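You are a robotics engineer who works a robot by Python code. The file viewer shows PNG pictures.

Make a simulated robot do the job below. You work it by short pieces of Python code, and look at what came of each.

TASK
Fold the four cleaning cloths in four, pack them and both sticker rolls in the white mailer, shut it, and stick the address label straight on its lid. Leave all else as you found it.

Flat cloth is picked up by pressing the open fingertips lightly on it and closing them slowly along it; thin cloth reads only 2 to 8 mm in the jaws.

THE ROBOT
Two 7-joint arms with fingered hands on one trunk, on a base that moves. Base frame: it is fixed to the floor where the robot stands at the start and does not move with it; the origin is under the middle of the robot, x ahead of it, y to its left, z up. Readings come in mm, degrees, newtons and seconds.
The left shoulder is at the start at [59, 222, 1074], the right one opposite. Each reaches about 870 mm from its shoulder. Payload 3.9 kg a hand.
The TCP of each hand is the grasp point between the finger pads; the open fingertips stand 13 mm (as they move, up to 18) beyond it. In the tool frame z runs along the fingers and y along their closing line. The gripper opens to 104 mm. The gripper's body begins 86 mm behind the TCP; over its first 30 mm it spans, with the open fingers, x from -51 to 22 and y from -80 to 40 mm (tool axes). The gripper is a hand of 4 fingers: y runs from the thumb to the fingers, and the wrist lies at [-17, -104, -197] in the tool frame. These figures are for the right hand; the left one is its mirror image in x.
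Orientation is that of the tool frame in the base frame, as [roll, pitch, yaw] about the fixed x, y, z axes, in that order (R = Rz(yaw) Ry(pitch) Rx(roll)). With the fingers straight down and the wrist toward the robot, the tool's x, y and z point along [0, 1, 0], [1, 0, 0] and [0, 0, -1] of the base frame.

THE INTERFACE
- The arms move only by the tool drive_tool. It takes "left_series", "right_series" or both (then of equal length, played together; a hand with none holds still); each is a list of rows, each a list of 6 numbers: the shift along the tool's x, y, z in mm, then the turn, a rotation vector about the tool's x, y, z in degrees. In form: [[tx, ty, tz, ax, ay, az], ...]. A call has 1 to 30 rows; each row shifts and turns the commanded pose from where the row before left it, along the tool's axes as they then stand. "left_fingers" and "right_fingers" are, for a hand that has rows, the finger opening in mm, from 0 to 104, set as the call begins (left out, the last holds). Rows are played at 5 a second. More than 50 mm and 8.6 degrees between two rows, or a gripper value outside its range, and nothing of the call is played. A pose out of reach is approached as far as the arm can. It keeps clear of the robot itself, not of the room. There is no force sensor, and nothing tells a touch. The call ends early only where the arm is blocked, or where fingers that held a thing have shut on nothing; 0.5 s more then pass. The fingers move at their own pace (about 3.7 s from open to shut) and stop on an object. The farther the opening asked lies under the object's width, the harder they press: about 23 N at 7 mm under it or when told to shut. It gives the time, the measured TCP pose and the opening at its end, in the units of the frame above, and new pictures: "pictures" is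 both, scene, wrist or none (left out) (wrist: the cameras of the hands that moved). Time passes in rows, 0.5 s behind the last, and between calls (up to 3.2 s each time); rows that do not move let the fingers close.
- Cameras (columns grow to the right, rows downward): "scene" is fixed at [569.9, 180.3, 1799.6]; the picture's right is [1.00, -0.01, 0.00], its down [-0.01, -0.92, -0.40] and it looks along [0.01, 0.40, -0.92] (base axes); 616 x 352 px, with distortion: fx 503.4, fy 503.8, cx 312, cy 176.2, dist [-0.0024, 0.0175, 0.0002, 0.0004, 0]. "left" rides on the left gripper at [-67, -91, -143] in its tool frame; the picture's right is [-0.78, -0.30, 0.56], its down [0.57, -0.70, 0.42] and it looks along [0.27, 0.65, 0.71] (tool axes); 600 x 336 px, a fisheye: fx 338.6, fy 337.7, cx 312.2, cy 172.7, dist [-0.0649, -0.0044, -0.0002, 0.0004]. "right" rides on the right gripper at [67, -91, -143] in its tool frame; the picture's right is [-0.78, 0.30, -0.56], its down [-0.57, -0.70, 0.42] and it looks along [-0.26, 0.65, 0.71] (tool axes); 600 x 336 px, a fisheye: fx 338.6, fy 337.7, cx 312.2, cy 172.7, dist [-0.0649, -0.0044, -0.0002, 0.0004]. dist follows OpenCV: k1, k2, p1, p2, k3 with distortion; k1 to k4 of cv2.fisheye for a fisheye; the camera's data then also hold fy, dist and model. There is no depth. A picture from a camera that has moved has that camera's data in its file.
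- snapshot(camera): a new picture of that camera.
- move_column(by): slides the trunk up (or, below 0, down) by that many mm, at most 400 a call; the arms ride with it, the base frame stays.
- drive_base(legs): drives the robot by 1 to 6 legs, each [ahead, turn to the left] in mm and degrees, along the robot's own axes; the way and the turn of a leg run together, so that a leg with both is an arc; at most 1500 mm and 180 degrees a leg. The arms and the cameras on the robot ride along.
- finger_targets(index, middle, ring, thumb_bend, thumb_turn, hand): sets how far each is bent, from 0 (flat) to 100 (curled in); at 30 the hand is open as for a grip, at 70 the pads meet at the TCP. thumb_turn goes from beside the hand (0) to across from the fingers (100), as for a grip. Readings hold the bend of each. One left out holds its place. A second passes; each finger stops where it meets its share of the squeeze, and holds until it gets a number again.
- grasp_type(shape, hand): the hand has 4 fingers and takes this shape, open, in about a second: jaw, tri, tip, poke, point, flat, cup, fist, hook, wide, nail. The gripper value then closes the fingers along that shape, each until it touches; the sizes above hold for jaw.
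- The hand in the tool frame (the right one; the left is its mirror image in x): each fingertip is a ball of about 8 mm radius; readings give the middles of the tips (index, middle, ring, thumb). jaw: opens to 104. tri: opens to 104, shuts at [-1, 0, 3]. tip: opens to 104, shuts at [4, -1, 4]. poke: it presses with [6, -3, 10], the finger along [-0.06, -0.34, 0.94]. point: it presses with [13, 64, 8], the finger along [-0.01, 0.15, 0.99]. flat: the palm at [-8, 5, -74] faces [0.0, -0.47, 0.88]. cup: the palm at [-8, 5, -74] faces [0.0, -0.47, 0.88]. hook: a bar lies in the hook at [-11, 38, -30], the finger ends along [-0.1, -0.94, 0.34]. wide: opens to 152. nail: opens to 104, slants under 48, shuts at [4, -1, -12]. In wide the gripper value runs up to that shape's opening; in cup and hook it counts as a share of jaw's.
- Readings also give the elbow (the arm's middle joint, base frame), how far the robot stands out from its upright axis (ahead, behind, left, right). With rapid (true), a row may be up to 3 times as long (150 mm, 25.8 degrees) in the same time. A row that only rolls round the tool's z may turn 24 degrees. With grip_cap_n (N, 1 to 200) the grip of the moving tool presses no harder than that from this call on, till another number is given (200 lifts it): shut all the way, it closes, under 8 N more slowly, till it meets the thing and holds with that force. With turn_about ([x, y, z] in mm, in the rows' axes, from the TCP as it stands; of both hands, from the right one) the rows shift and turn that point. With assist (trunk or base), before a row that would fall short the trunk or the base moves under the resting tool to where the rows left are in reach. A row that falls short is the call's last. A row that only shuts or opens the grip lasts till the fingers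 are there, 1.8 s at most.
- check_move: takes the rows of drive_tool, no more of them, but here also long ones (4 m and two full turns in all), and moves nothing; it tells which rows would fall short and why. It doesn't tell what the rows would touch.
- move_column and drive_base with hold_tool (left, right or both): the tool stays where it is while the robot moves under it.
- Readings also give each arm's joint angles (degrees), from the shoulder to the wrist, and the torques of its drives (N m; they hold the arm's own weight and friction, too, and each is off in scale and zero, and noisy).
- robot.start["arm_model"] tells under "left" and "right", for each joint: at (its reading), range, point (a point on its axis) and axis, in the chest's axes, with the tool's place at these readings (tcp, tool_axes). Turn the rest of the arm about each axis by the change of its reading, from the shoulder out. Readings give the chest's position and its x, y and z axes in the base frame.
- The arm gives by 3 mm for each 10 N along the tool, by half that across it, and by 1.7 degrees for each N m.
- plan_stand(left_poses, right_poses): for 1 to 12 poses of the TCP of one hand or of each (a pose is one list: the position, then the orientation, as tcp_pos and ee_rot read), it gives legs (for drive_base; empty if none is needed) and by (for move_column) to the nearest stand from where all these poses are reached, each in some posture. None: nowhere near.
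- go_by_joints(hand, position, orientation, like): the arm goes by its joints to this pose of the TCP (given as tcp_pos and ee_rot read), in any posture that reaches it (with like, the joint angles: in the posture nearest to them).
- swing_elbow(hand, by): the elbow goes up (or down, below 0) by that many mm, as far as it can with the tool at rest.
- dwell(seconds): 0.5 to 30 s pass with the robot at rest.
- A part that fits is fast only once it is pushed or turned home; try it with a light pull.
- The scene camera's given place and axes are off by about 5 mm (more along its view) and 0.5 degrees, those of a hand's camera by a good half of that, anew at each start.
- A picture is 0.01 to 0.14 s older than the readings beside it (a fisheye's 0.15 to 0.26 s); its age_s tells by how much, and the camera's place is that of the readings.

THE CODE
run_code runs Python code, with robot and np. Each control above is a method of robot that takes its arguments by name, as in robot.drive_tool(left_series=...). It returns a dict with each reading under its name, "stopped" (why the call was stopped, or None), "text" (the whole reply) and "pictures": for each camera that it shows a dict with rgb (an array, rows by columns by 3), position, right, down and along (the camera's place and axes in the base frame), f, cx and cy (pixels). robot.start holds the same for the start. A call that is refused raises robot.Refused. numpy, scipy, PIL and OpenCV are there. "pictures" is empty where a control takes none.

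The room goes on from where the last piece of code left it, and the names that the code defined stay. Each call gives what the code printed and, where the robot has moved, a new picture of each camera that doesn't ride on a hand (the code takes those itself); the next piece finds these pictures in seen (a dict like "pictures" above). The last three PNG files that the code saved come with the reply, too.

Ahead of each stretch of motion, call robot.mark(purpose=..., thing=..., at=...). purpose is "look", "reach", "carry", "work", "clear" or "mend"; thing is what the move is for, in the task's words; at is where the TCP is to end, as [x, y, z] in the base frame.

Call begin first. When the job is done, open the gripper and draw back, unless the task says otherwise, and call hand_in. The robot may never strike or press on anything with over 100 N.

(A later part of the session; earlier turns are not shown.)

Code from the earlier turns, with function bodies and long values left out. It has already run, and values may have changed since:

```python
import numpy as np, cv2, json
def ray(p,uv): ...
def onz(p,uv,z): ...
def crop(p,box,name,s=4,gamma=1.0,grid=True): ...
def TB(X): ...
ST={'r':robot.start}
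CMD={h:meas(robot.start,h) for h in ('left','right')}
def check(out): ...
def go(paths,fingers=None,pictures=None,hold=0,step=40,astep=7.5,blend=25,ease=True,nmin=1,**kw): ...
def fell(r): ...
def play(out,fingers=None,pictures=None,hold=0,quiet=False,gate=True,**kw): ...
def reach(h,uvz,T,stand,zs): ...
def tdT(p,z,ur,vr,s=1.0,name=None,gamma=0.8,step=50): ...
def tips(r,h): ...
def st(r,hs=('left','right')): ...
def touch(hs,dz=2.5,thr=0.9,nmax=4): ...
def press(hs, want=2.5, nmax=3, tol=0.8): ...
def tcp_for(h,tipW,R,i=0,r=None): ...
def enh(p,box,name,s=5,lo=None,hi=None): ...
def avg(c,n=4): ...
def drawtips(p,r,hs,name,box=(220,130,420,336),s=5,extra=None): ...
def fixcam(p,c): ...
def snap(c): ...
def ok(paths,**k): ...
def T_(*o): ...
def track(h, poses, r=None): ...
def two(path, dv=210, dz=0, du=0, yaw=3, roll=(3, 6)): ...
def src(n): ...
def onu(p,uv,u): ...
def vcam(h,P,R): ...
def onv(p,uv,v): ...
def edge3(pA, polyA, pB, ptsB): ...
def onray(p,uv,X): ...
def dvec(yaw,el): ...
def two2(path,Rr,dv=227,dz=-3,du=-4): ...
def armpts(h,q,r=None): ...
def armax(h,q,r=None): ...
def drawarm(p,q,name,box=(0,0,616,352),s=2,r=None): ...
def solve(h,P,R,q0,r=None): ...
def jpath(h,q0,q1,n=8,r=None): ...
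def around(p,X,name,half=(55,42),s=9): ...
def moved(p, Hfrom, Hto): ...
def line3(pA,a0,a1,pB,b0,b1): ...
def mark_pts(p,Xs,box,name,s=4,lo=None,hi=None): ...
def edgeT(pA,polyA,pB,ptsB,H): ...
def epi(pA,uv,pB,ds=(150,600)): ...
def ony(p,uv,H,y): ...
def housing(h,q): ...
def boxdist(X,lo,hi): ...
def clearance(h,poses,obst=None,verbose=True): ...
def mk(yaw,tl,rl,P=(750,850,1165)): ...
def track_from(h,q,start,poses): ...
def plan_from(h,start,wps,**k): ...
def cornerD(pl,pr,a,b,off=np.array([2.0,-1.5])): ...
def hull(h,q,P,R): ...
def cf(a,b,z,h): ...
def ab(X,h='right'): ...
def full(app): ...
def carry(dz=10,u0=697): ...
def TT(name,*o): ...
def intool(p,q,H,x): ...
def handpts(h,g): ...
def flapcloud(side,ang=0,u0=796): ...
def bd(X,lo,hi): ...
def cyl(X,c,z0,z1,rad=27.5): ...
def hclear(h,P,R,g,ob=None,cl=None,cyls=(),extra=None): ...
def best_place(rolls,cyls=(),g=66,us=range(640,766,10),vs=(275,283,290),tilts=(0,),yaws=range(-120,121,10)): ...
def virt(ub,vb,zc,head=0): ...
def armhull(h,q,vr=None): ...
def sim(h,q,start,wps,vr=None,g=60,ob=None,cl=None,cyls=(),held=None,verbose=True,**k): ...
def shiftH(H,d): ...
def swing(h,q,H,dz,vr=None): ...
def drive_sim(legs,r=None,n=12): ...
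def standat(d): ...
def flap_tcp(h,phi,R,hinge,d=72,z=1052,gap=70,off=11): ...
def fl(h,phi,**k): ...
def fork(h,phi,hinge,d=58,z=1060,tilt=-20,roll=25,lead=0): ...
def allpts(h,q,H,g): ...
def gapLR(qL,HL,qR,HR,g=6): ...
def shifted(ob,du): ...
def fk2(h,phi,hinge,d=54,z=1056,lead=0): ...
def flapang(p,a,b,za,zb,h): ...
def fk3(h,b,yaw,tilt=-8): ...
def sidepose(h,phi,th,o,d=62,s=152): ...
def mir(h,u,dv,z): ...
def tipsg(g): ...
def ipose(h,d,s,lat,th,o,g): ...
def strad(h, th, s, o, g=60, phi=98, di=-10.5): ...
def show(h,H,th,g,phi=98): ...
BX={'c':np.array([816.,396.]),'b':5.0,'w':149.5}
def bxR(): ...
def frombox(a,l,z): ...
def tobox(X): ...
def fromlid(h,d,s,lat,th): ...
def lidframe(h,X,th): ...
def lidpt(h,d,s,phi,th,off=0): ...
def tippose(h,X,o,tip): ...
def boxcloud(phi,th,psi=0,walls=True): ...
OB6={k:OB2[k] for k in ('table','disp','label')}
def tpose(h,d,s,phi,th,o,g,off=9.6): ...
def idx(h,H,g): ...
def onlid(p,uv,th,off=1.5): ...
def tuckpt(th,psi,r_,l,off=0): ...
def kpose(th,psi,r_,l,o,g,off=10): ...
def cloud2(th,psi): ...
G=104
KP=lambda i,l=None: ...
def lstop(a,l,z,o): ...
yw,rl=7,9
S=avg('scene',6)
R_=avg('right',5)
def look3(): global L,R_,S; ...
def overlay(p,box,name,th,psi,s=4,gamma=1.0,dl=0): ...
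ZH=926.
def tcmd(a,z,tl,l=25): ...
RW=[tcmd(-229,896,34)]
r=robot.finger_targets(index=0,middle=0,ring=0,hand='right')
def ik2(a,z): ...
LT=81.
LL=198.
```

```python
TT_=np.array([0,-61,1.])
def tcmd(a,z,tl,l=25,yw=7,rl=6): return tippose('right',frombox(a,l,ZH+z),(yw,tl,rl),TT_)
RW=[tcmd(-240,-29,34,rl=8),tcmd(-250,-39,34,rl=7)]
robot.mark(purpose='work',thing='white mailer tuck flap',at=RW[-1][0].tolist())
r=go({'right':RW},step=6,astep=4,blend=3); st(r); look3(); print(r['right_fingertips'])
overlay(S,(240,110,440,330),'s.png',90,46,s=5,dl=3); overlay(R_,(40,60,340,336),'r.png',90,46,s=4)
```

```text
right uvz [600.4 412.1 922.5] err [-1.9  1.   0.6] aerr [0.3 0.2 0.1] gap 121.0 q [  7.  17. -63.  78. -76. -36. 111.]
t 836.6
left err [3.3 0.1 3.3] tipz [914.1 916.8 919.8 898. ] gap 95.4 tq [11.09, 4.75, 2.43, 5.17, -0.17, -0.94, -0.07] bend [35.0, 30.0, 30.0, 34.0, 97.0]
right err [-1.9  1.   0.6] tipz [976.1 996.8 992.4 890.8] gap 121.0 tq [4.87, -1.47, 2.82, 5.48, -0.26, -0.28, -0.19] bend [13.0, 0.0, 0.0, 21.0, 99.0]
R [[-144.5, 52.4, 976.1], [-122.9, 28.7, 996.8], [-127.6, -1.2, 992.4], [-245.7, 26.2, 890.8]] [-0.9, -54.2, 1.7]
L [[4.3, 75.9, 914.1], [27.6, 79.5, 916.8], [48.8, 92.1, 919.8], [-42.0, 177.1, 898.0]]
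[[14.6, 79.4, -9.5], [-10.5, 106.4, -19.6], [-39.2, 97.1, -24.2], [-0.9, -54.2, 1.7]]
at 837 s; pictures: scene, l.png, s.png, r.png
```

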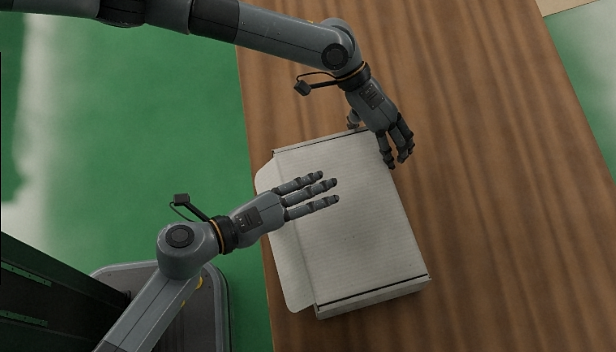

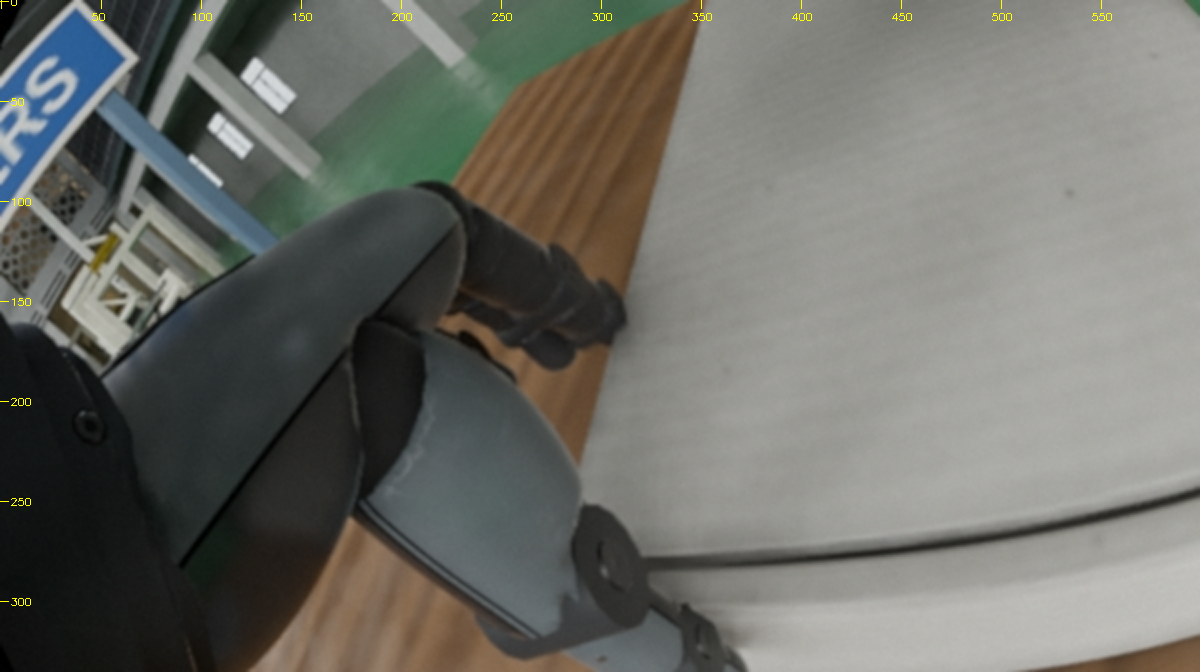

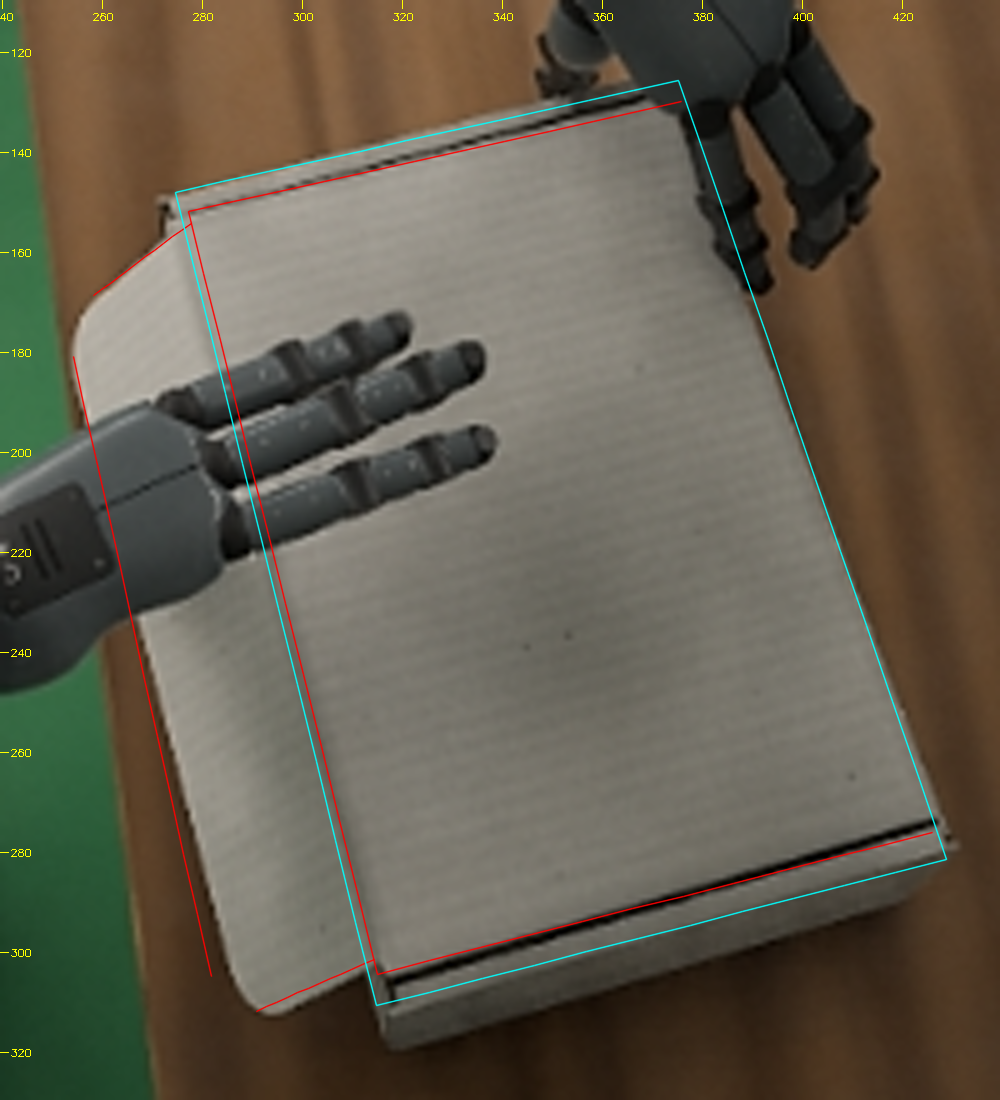

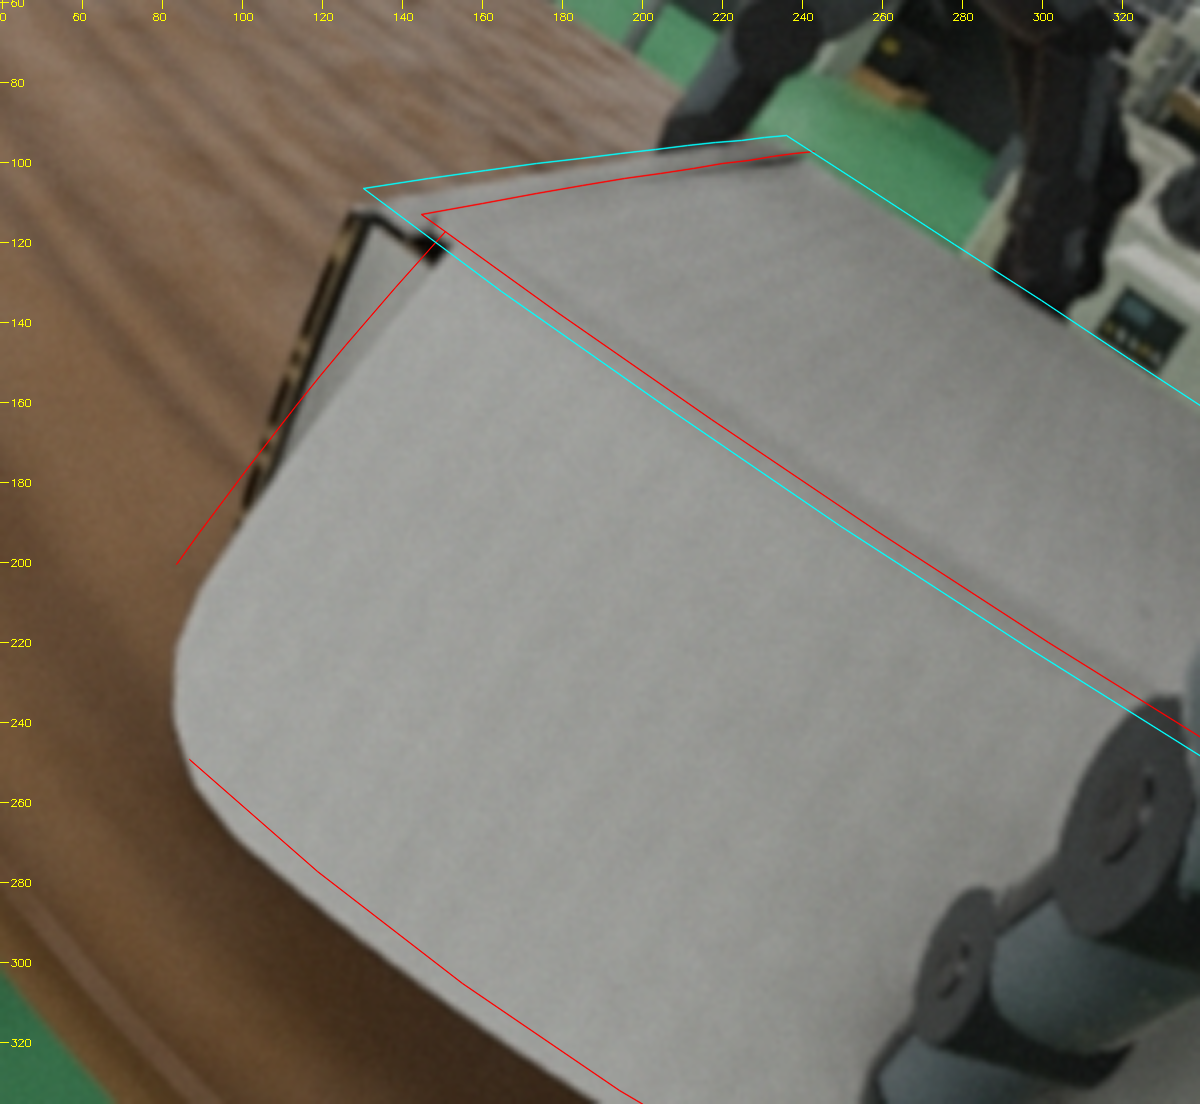

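```python
r=robot.finger_targets(index=30,middle=30,ring=30,thumb_bend=28,hand='left'); ST['r']=r
r=robot.finger_targets(index=0,middle=0,ring=0,thumb_bend=30,hand='right'); ST['r']=r; st(r)
look3(); print(r['right_fingertips'],r['left_fingertips'])
overlay(S,(240,110,440,330),'s.png',90,46,s=5,dl=3); overlay(R_,(40,60,340,336),'r.png',90,46,s=4)
```

```text
left err [0.8 0.4 0.6] tipz [916.  913.8 916.7 896.4] gap 107.8 tq [13.87, 4.94, 4.5, 6.27, 0.04, -0.02, -0.04] bend [29.0, 30.0, 30.0, 28.0, 98.0]
right err [-1.3  0.6 -0.4] tipz [997.6 997.7 991.6 885.4] gap 150.5 tq [5.05, -2.6, 2.99, 6.77, -0.4, -0.39, -0.16] bend [0.0, 0.0, 0.0, 25.0, 99.0]
R [[-139.0, 53.0, 997.6], [-123.5, 27.7, 997.7], [-127.2, -1.5, 991.6], [-257.2, 21.6, 885.4]] [-3.1, -66.9, -2.0]
L [[5.7, 68.8, 916.0], [25.0, 79.8, 913.8], [46.2, 92.3, 916.7], [-45.0, 178.4, 896.4]]
[[16.9, 96.2, -25.0], [-10.7, 106.5, -21.6], [-39.2, 97.1, -24.2], [-3.1, -66.9, -2.0]] [[-11.5, 60.1, 1.7], [10.7, 59.9, 3.8], [35.3, 60.3, 0.8], [-0.1, -61.8, -0.1]]
at 840 s; pictures: scene, l.png, s.png, r.png
```

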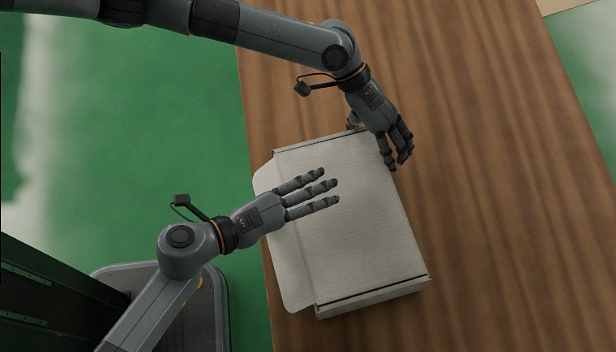

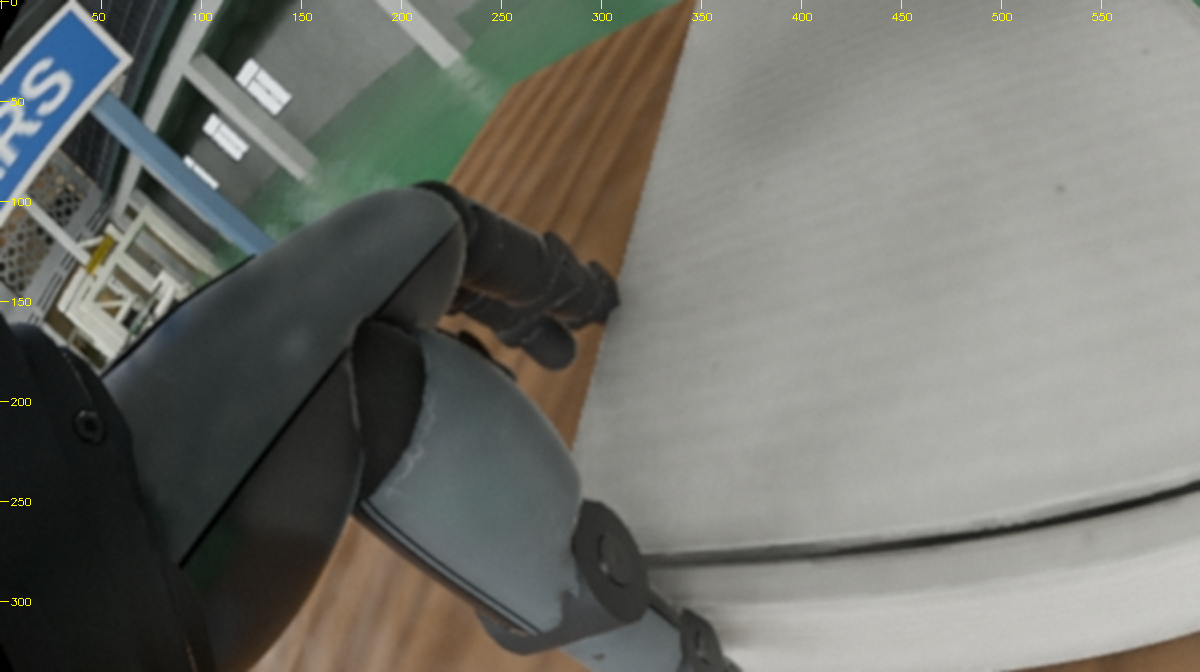

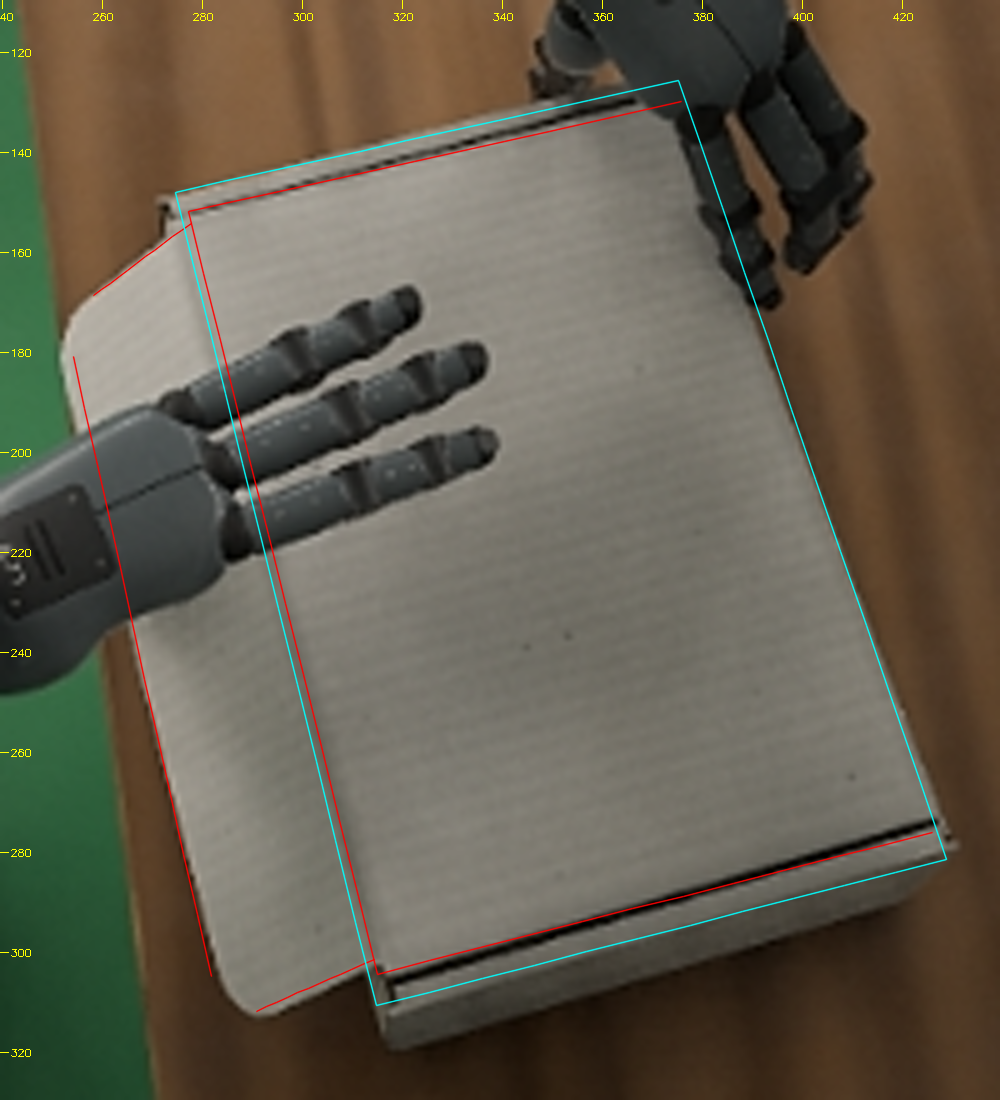

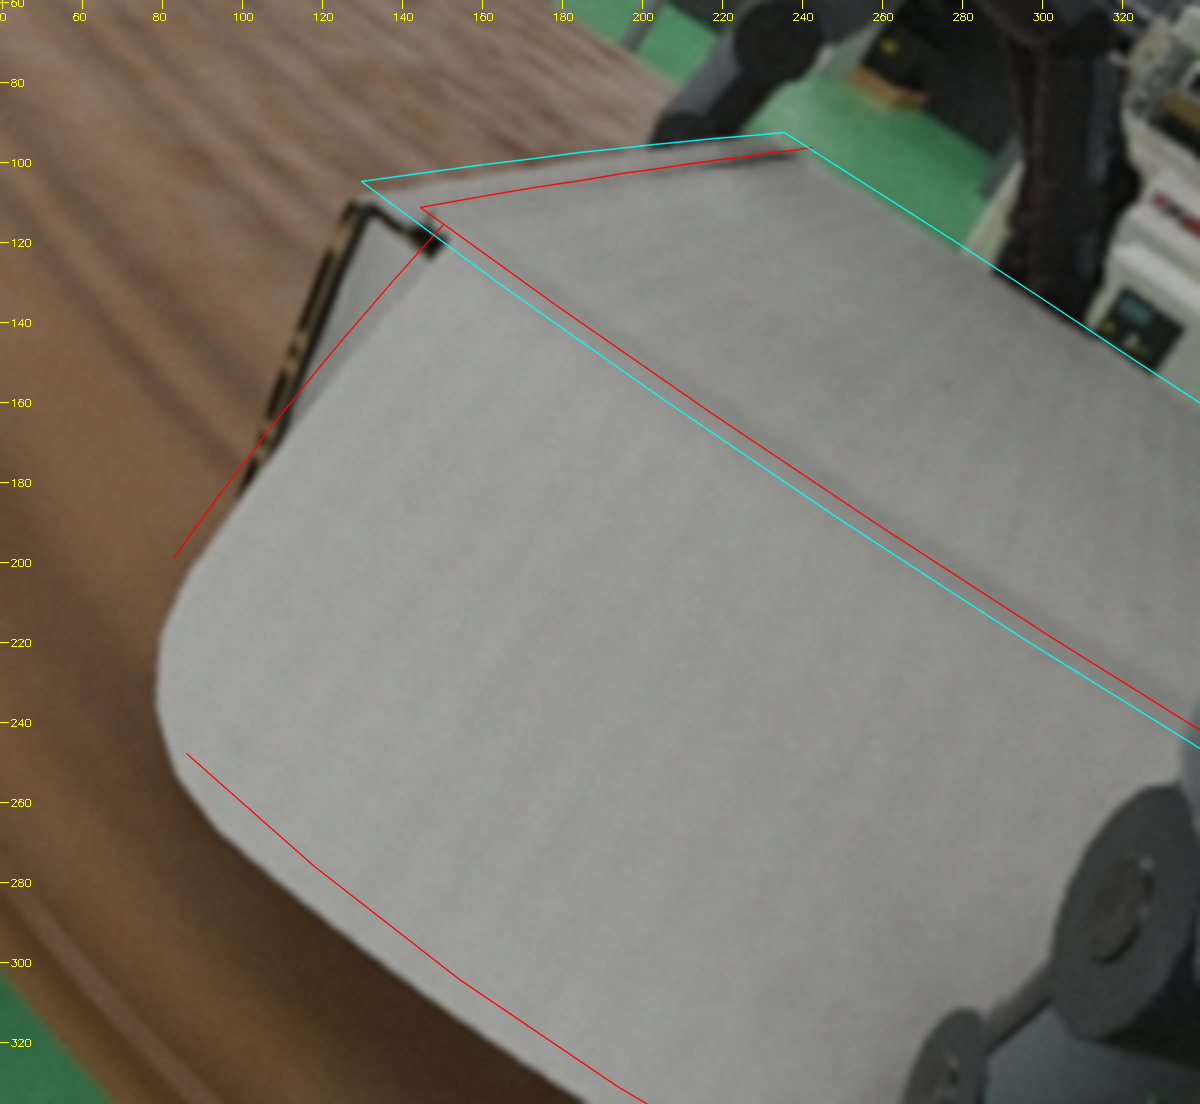

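```python
def fitbox(pts,dl=3):
    # pts: list of ((a,l),(px,py)) on the rim
    A=np.array([p[0] for p in pts],float); B=TB(onz(S,[p[1] for p in pts],926))[:,:2]
    a0,b0=A-A.mean(0),B-B.mean(0); ang=np.arctan2((a0[:,0]*b0[:,1]-a0[:,1]*b0[:,0]).sum(),(a0*b0).sum())
    Rm=np.array([[np.cos(ang),-np.sin(ang)],[np.sin(ang),np.cos(ang)]]); c=B.mean(0)-Rm@A.mean(0)
    print('fit',c.round(1),np.degrees(ang).round(2),(B-(A@Rm.T+c)).round(1).tolist()); return c-Rm[:,1]*dl,np.degrees(ang)
BX['c'],BX['b']=fitbox([((-202.5,159.5),(271.5,149)),((-202.5,-159.5),(316.7,310.5)),((2.5,-159.5),(431,278.7))])
def edge_az(p,uvs):
    # each pixel on a line parallel to the crease gives a line in the (a,z) plane
    o=tobox(TB(p['position'])); out=[]
    for uv in uvs:
        d=tobox(TB(p['position']+100*ray(p,[uv])[0]))-o; n=np.array([-d[2],d[0]]); n/=np.linalg.norm(n); out.append((n,n@[o[0],o[2]-ZH]))
    return out
def az(*ls):
    ls=sum(ls,[]); A=np.array([l[0] for l in ls]); b=np.array([l[1] for l in ls]); x=np.linalg.lstsq(A,b,rcond=None)[0]; return x.round(1),(A@x-b).round(1)
print('edge',az(edge_az(S,[(252.3,183),(268,244),(282.5,301)]),edge_az(R_,[(97,268.5),(130,293.5),(180,332)])))
print('knee',az(edge_az(S,[(277,160),(298,240),(312,293)]),edge_az(R_,[(180,138),(240,178),(300,217)])))
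print(tobox(TB(R_['position'])),tobox(tips(r,'right'))[3]-[0,0,ZH])
```

```text
fit [803.3 404.5] 6.45 [[-0.6, -0.2], [-0.4, 1.0], [1.0, -0.8]]
edge (array([-255.4,  -59.9]), array([ 0.3, -0.1, -0.1, -0.2, -0.8,  1. ]))
knee (array([-200.9,    2.8]), array([-2.1,  0.4,  1.7, -0. , -0.2,  0.2]))
[-361.9   66.4  996. ] [-256.1   24.4  -40.6]
at 840 s; pictures: none, as the robot has not moved
```

```python
TT_=np.array([-3,-66,-2.])
def tcmd(a,z,tl,l=28,yw=6,rl=6): return tippose('right',frombox(a,l,ZH+z),(yw,tl,rl),TT_)
print(tobox(TB(CMD['right'][0]+CMD['right'][1]@TT_))-[0,0,ZH])
RW=[tcmd(-263,-52,30,25),tcmd(-262,-66,25,26),tcmd(-257,-58,24),tcmd(-249,-35,21)]
sim('right',r['right_joint angles'],CMD['right'],RW,g=104,ob=OB6,step=8)
print(ok({'right':RW}))
robot.mark(purpose='work',thing='white mailer tuck flap',at=RW[-1][0].tolist())
r=go({'right':RW},step=8,astep=3,blend=3); st(r); look3(); print(r['right_fingertips'])
overlay(S,(240,110,440,330),'s.png',*ik2(-243,-27),s=5,dl=3); overlay(R_,(40,20,340,336),'r.png',*ik2(-243,-27),s=3)
```

```text
[-254.1   23.8  -39.6]
right 9 rows; err 0.0 q [  9.  13. -61.  80. -45. -39.  83.] elbow [ 246.   85. 1129.] |J6|min 35.0 {'table': (30, 4, 18)}
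ok
right uvz [611.3 417.3 910.7] err [-1.9 -0.6 -2.4] aerr [-0.1  0.3  0. ] gap 155.0 q [  8.  12. -61.  80. -45. -38.  82.]
t 842.6
left err [2.  0.5 0.8] tipz [916.2 914.  916.9 896.6] gap 108.3 tq [12.8, 4.45, 3.83, 6.66, 0.21, -0.54, 0.0] bend [28.0, 30.0, 30.0, 28.0, 98.0]
right err [-1.9 -0.6 -2.4] tipz [970.9 967.5 963.7 888.7] gap 155.0 tq [8.63, -4.82, 4.51, 8.86, -1.44, 0.22, -0.04] bend [0.0, 0.0, 0.0, 20.0, 99.0]
R [[-110.6, 59.7, 970.9], [-94.9, 34.5, 967.5], [-101.7, 4.8, 963.7], [-256.1, 26.9, 888.7]] [-3.0, -70.9, -3.6]
L [[9.4, 64.0, 916.2], [28.9, 74.5, 914.0], [50.4, 86.4, 916.9], [-38.4, 175.0, 896.6]]
[[16.8, 96.8, -26.2], [-10.6, 107.7, -21.2], [-39.2, 97.1, -24.2], [-3.0, -70.9, -3.6]]
at 843 s; pictures: scene, l.png, s.png, r.png
```

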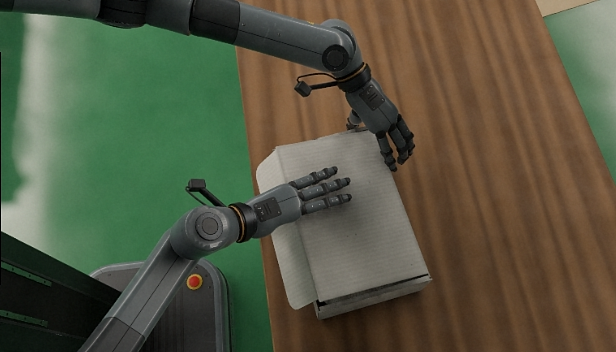

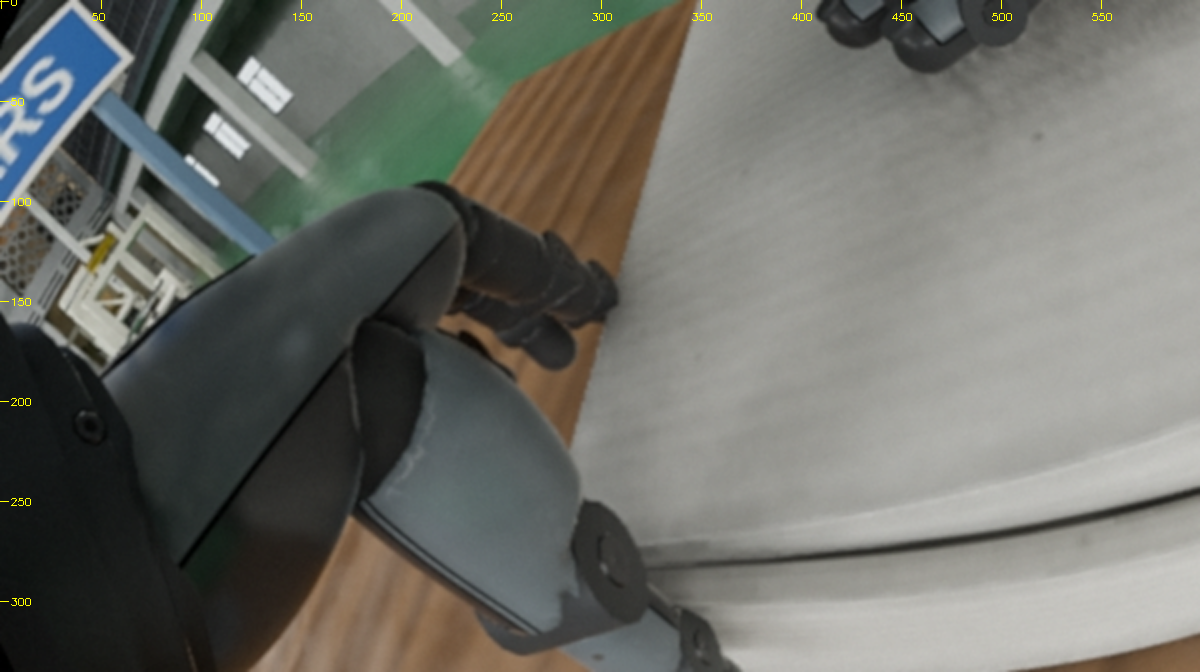

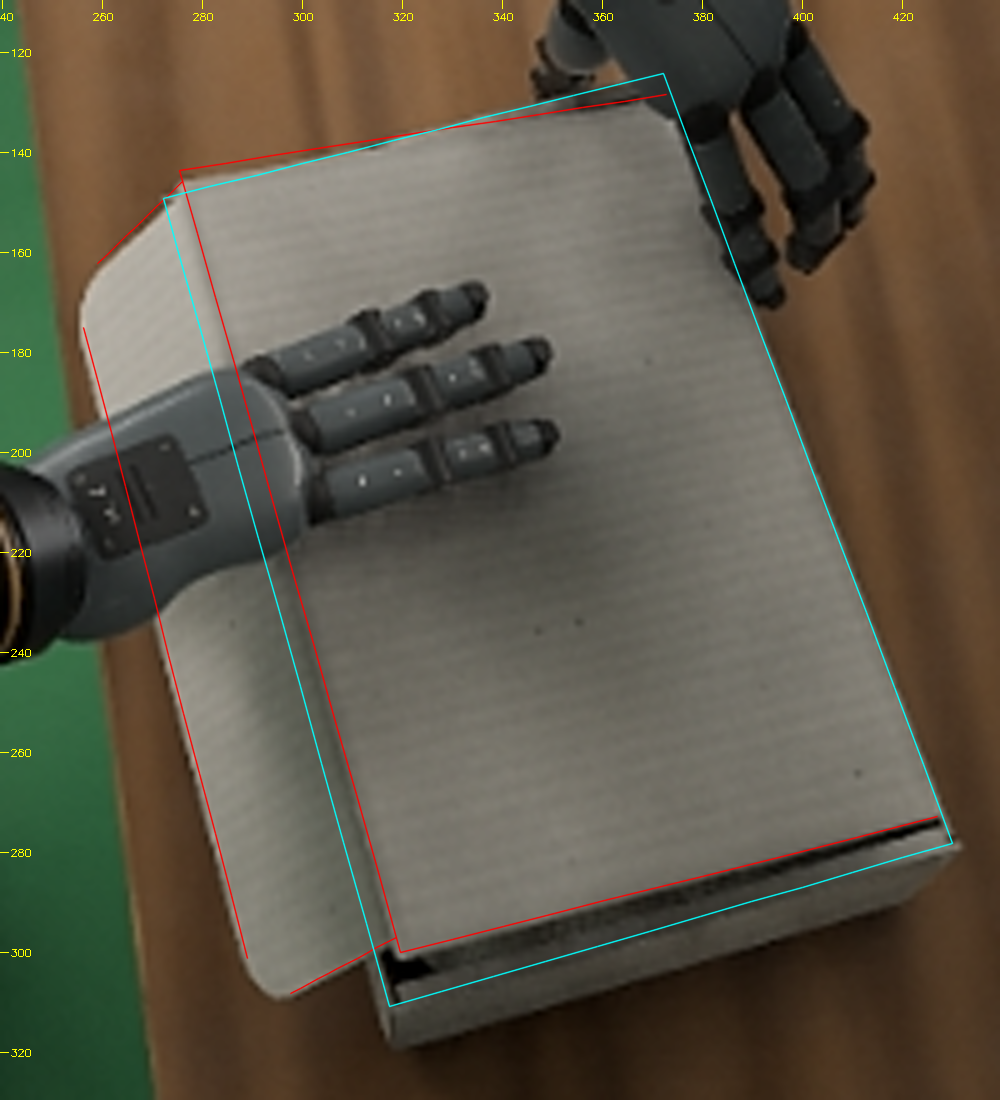

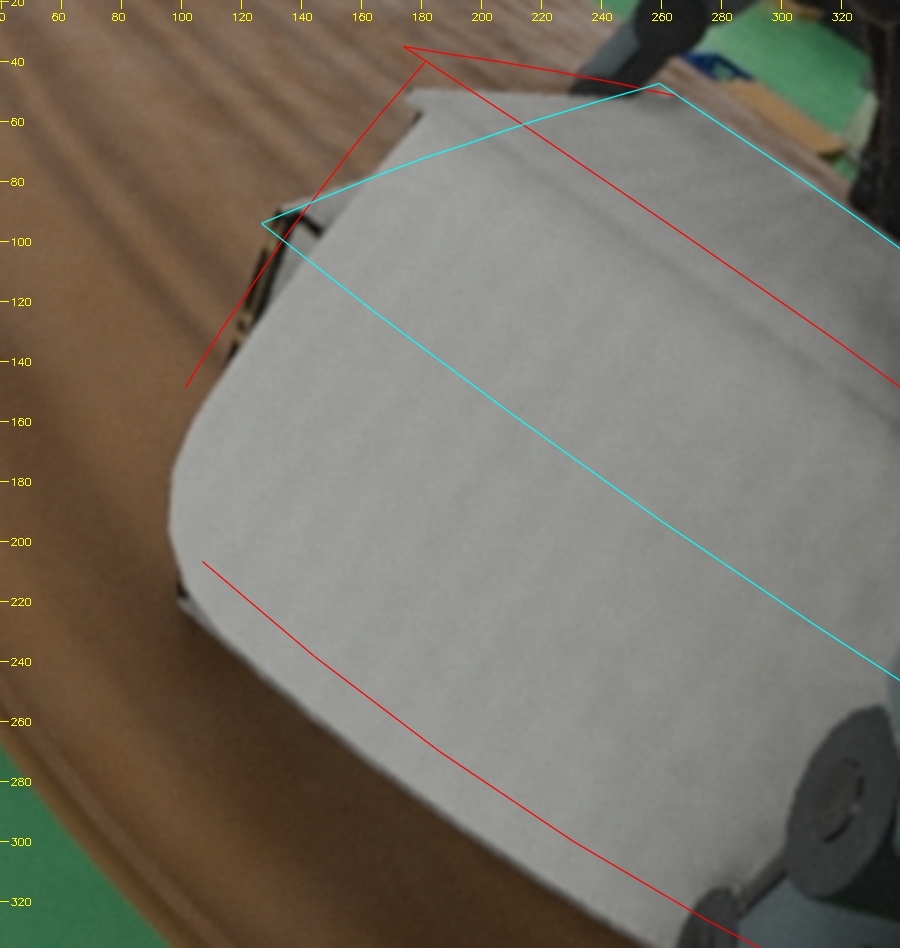

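```python
print('edge',az(edge_az(S,[(255.8,178),(272.5,242),(287.5,299)]),edge_az(R_,[(112,231),(160,272),(240,325)])))
print('knee',az(edge_az(S,[(278.5,160),(300,240),(314.5,290)]),edge_az(R_,[(200,63),(260,105),(320,148)])))
print(tobox(tips(r,'right'))[3]-[0,0,ZH], tobox(TB(onz(S,[(318,310),(431.5,278.5)],926))).round(1))
crop(R_,(200,236,380,336),'r.png',s=6,gamma=0.7)
```

```text
edge (array([-246. ,  -37.2]), array([ 0.4,  0. , -0.4, -0.5,  0.3,  0.2]))
knee (array([-198.8,   35.3]), array([-1. ,  0.8,  0.1, -0.3,  0. ,  0.3]))
[-256.1   26.9  -37.3] [[-200.4 -155.3  926. ]
 [   4.3 -157.3  926. ]]
at 843 s; pictures: r.png
```

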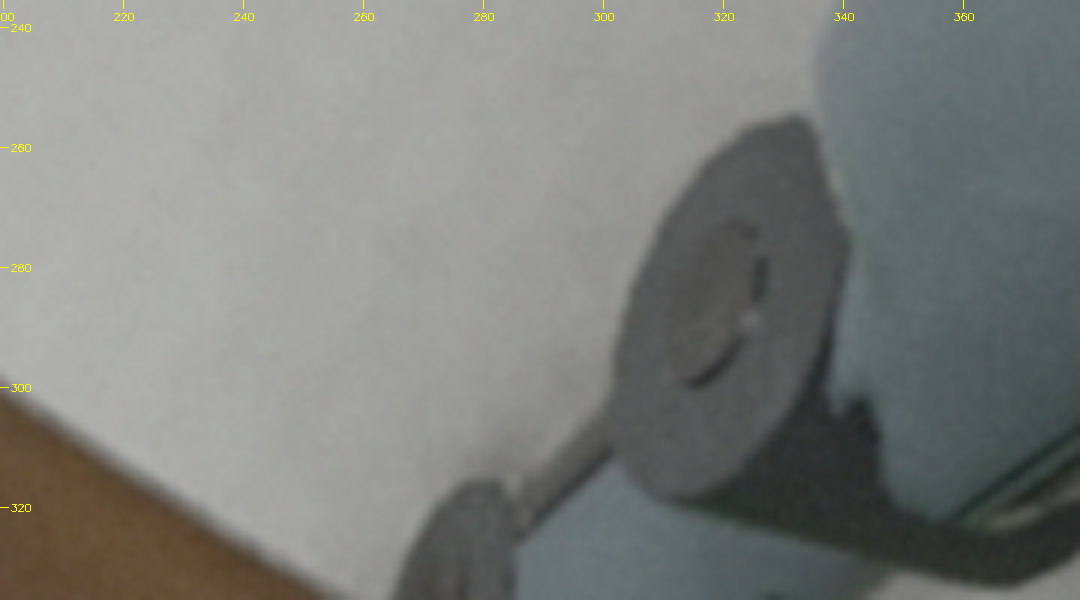

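```python
LT=84.; LL=199.
RW=[tcmd(-232,3,19),tcmd(-214,19,19),tcmd(-195,21,20)]
sim('right',r['right_joint angles'],CMD['right'],RW,g=104,ob=OB6,step=8)
print(ok({'right':RW}))
robot.mark(purpose='work',thing='white mailer tuck flap',at=RW[-1][0].tolist())
r=go({'right':RW},step=10,astep=3,blend=10); st(r); look3(); print(r['right_fingertips'])
overlay(S,(240,90,440,330),'s.png',*ik2(-192,19),s=4,dl=3); overlay(R_,(0,0,400,336),'r.png',*ik2(-192,19),s=3)
```

```text
right 12 rows; err 0.0 q [ 17.  11. -59.  84. -30. -44.  70.] elbow [ 288.   94. 1140.] |J6|min 39.0 {}
ok
right uvz [665.9 423.8 966.9] err [-1.3 -0.2 -1.1] aerr [-0.3  0.   0.1] gap 153.4 q [ 17.  11. -59.  84. -30. -44.  70.]
t 844.9
left err [ 2.3 -0.3  1.1] tipz [915.1 914.4 917.3 896.8] gap 106.3 tq [12.51, 4.23, 3.76, 5.44, 0.07, -0.78, -0.1] bend [30.0, 30.0, 30.0, 28.0, 98.0]
right err [-1.3 -0.2 -1.1] tipz [1026.3 1023.3 1018.9  946.3] gap 153.4 tq [9.48, -4.86, 4.94, 7.72, -1.47, 0.64, -0.01] bend [0.0, 0.0, 0.0, 23.0, 99.0]
R [[-53.7, 61.4, 1026.3], [-39.6, 34.5, 1023.3], [-46.0, 5.6, 1018.9], [-198.2, 27.2, 946.3]] [-3.2, -67.7, -2.9]
L [[7.6, 64.6, 915.1], [29.2, 73.7, 914.4], [50.7, 85.6, 917.3], [-38.3, 174.1, 896.8]]
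[[17.6, 98.1, -26.0], [-11.2, 107.5, -22.3], [-39.2, 97.1, -24.2], [-3.2, -67.7, -2.9]]
at 845 s; pictures: scene, l.png, s.png, r.png
```

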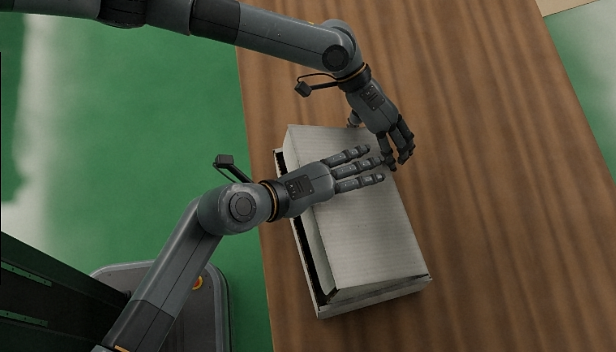

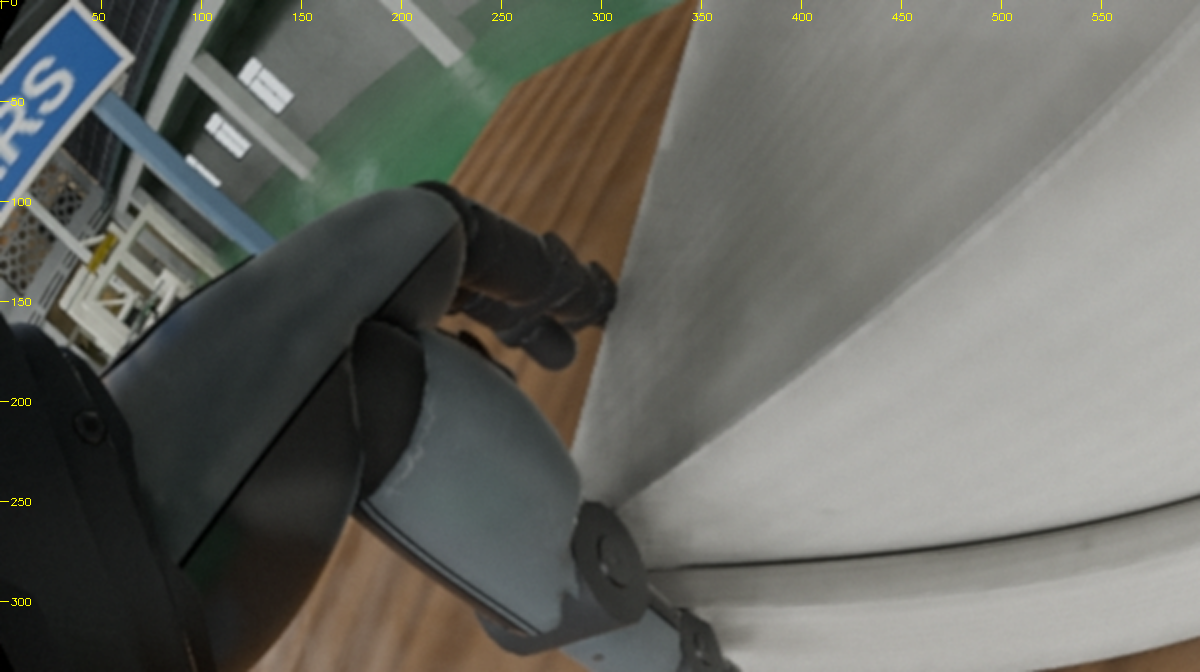

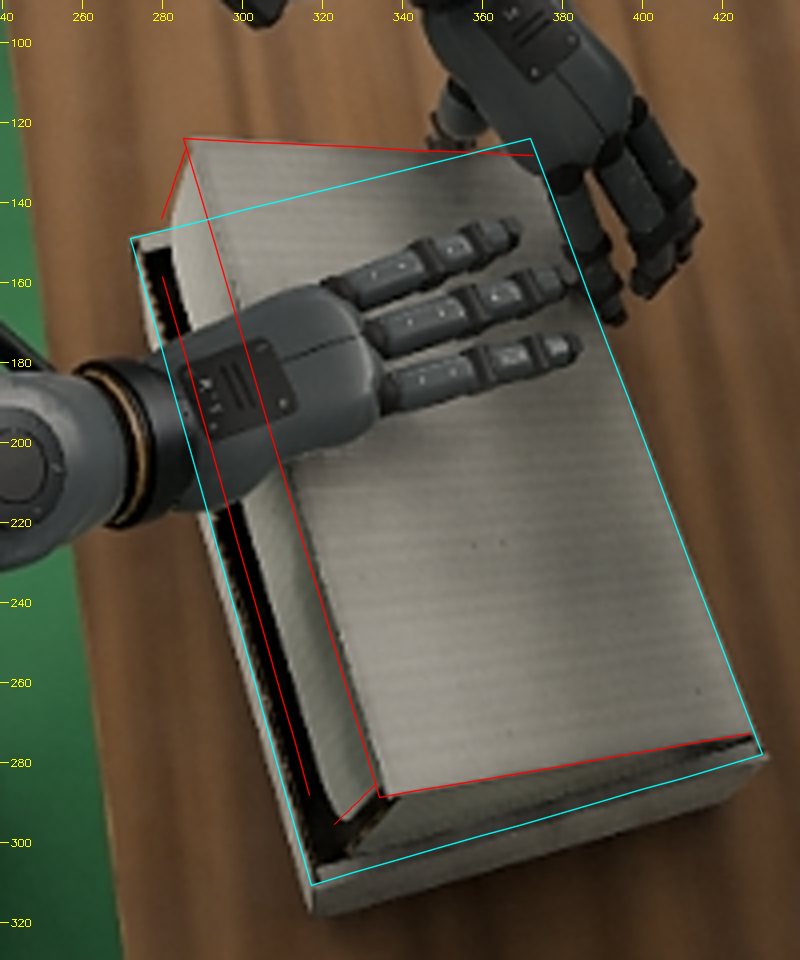

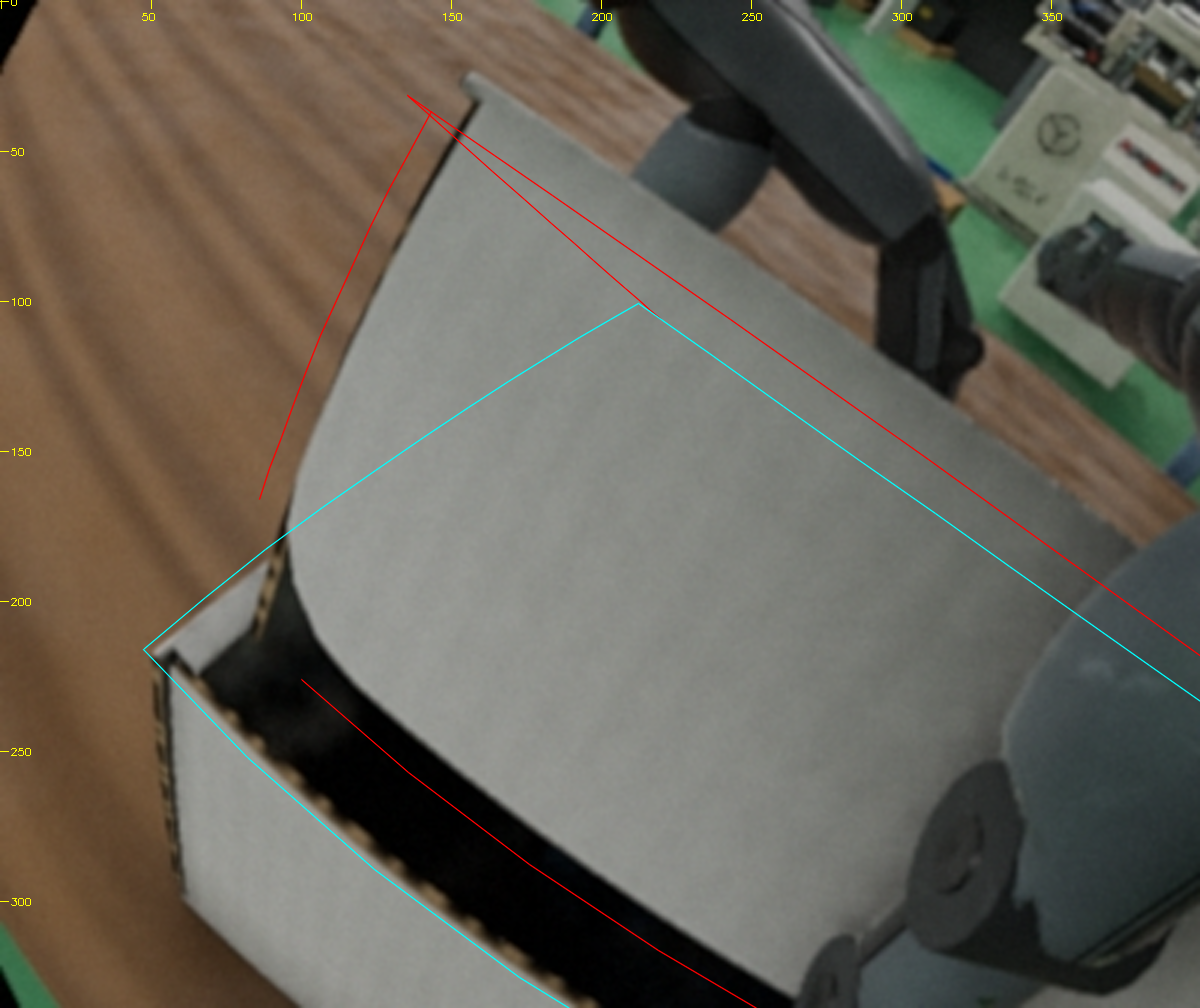

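```python
print('edge',az(edge_az(S,[(283.2,163),(303,225),(321,288)]),edge_az(R_,[(125,233),(180,277),(250,324)])))
robot.mark(purpose='work',thing='white mailer lid',at=CMD['right'][0].tolist())
r=robot.finger_targets(index=34,middle=34,ring=34,hand='right'); ST['r']=r; st(r); look3(); print(r['right_fingertips'])
print([lidframe('right',x,60).round(1).tolist() for x in tips(r,'right')])
```

```text
edge (array([-187.7,   20. ]), array([ 2.3, -1.3, -1.1, -0.5, -0.1,  0.5]))
left err [ 2.2 -0.3  1. ] tipz [915.  914.3 917.2 896.7] gap 106.2 tq [12.13, 5.27, 4.16, 5.95, -0.05, -0.61, -0.09] bend [30.0, 30.0, 30.0, 28.0, 98.0]
right err [-1.  -0.1 -1. ] tipz [986.4 993.8 983.9 945. ] gap 114.1 tq [9.46, -4.72, 4.47, 7.51, -1.28, 0.48, -0.03] bend [29.0, 15.0, 29.0, 24.0, 99.0]
R [[-79.0, 56.1, 986.4], [-54.7, 35.4, 993.8], [-72.2, 9.6, 983.9], [-198.3, 27.9, 945.0]] [-2.9, -68.5, -1.8]
L [[7.4, 64.6, 915.0], [29.0, 73.6, 914.3], [50.5, 85.5, 917.2], [-38.3, 174.1, 896.7]]
[[12.2, 59.9, 2.4], [-10.9, 83.1, 0.7], [-34.8, 60.8, 0.7], [-2.9, -68.5, -1.8]]
[[-12.8, 98.6, 208.1], [-31.3, 81.2, 187.4], [-14.0, 91.5, 161.6], [82.7, 181.2, 179.9]]
at 846 s; pictures: scene, s.png, l.png, r.png
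```

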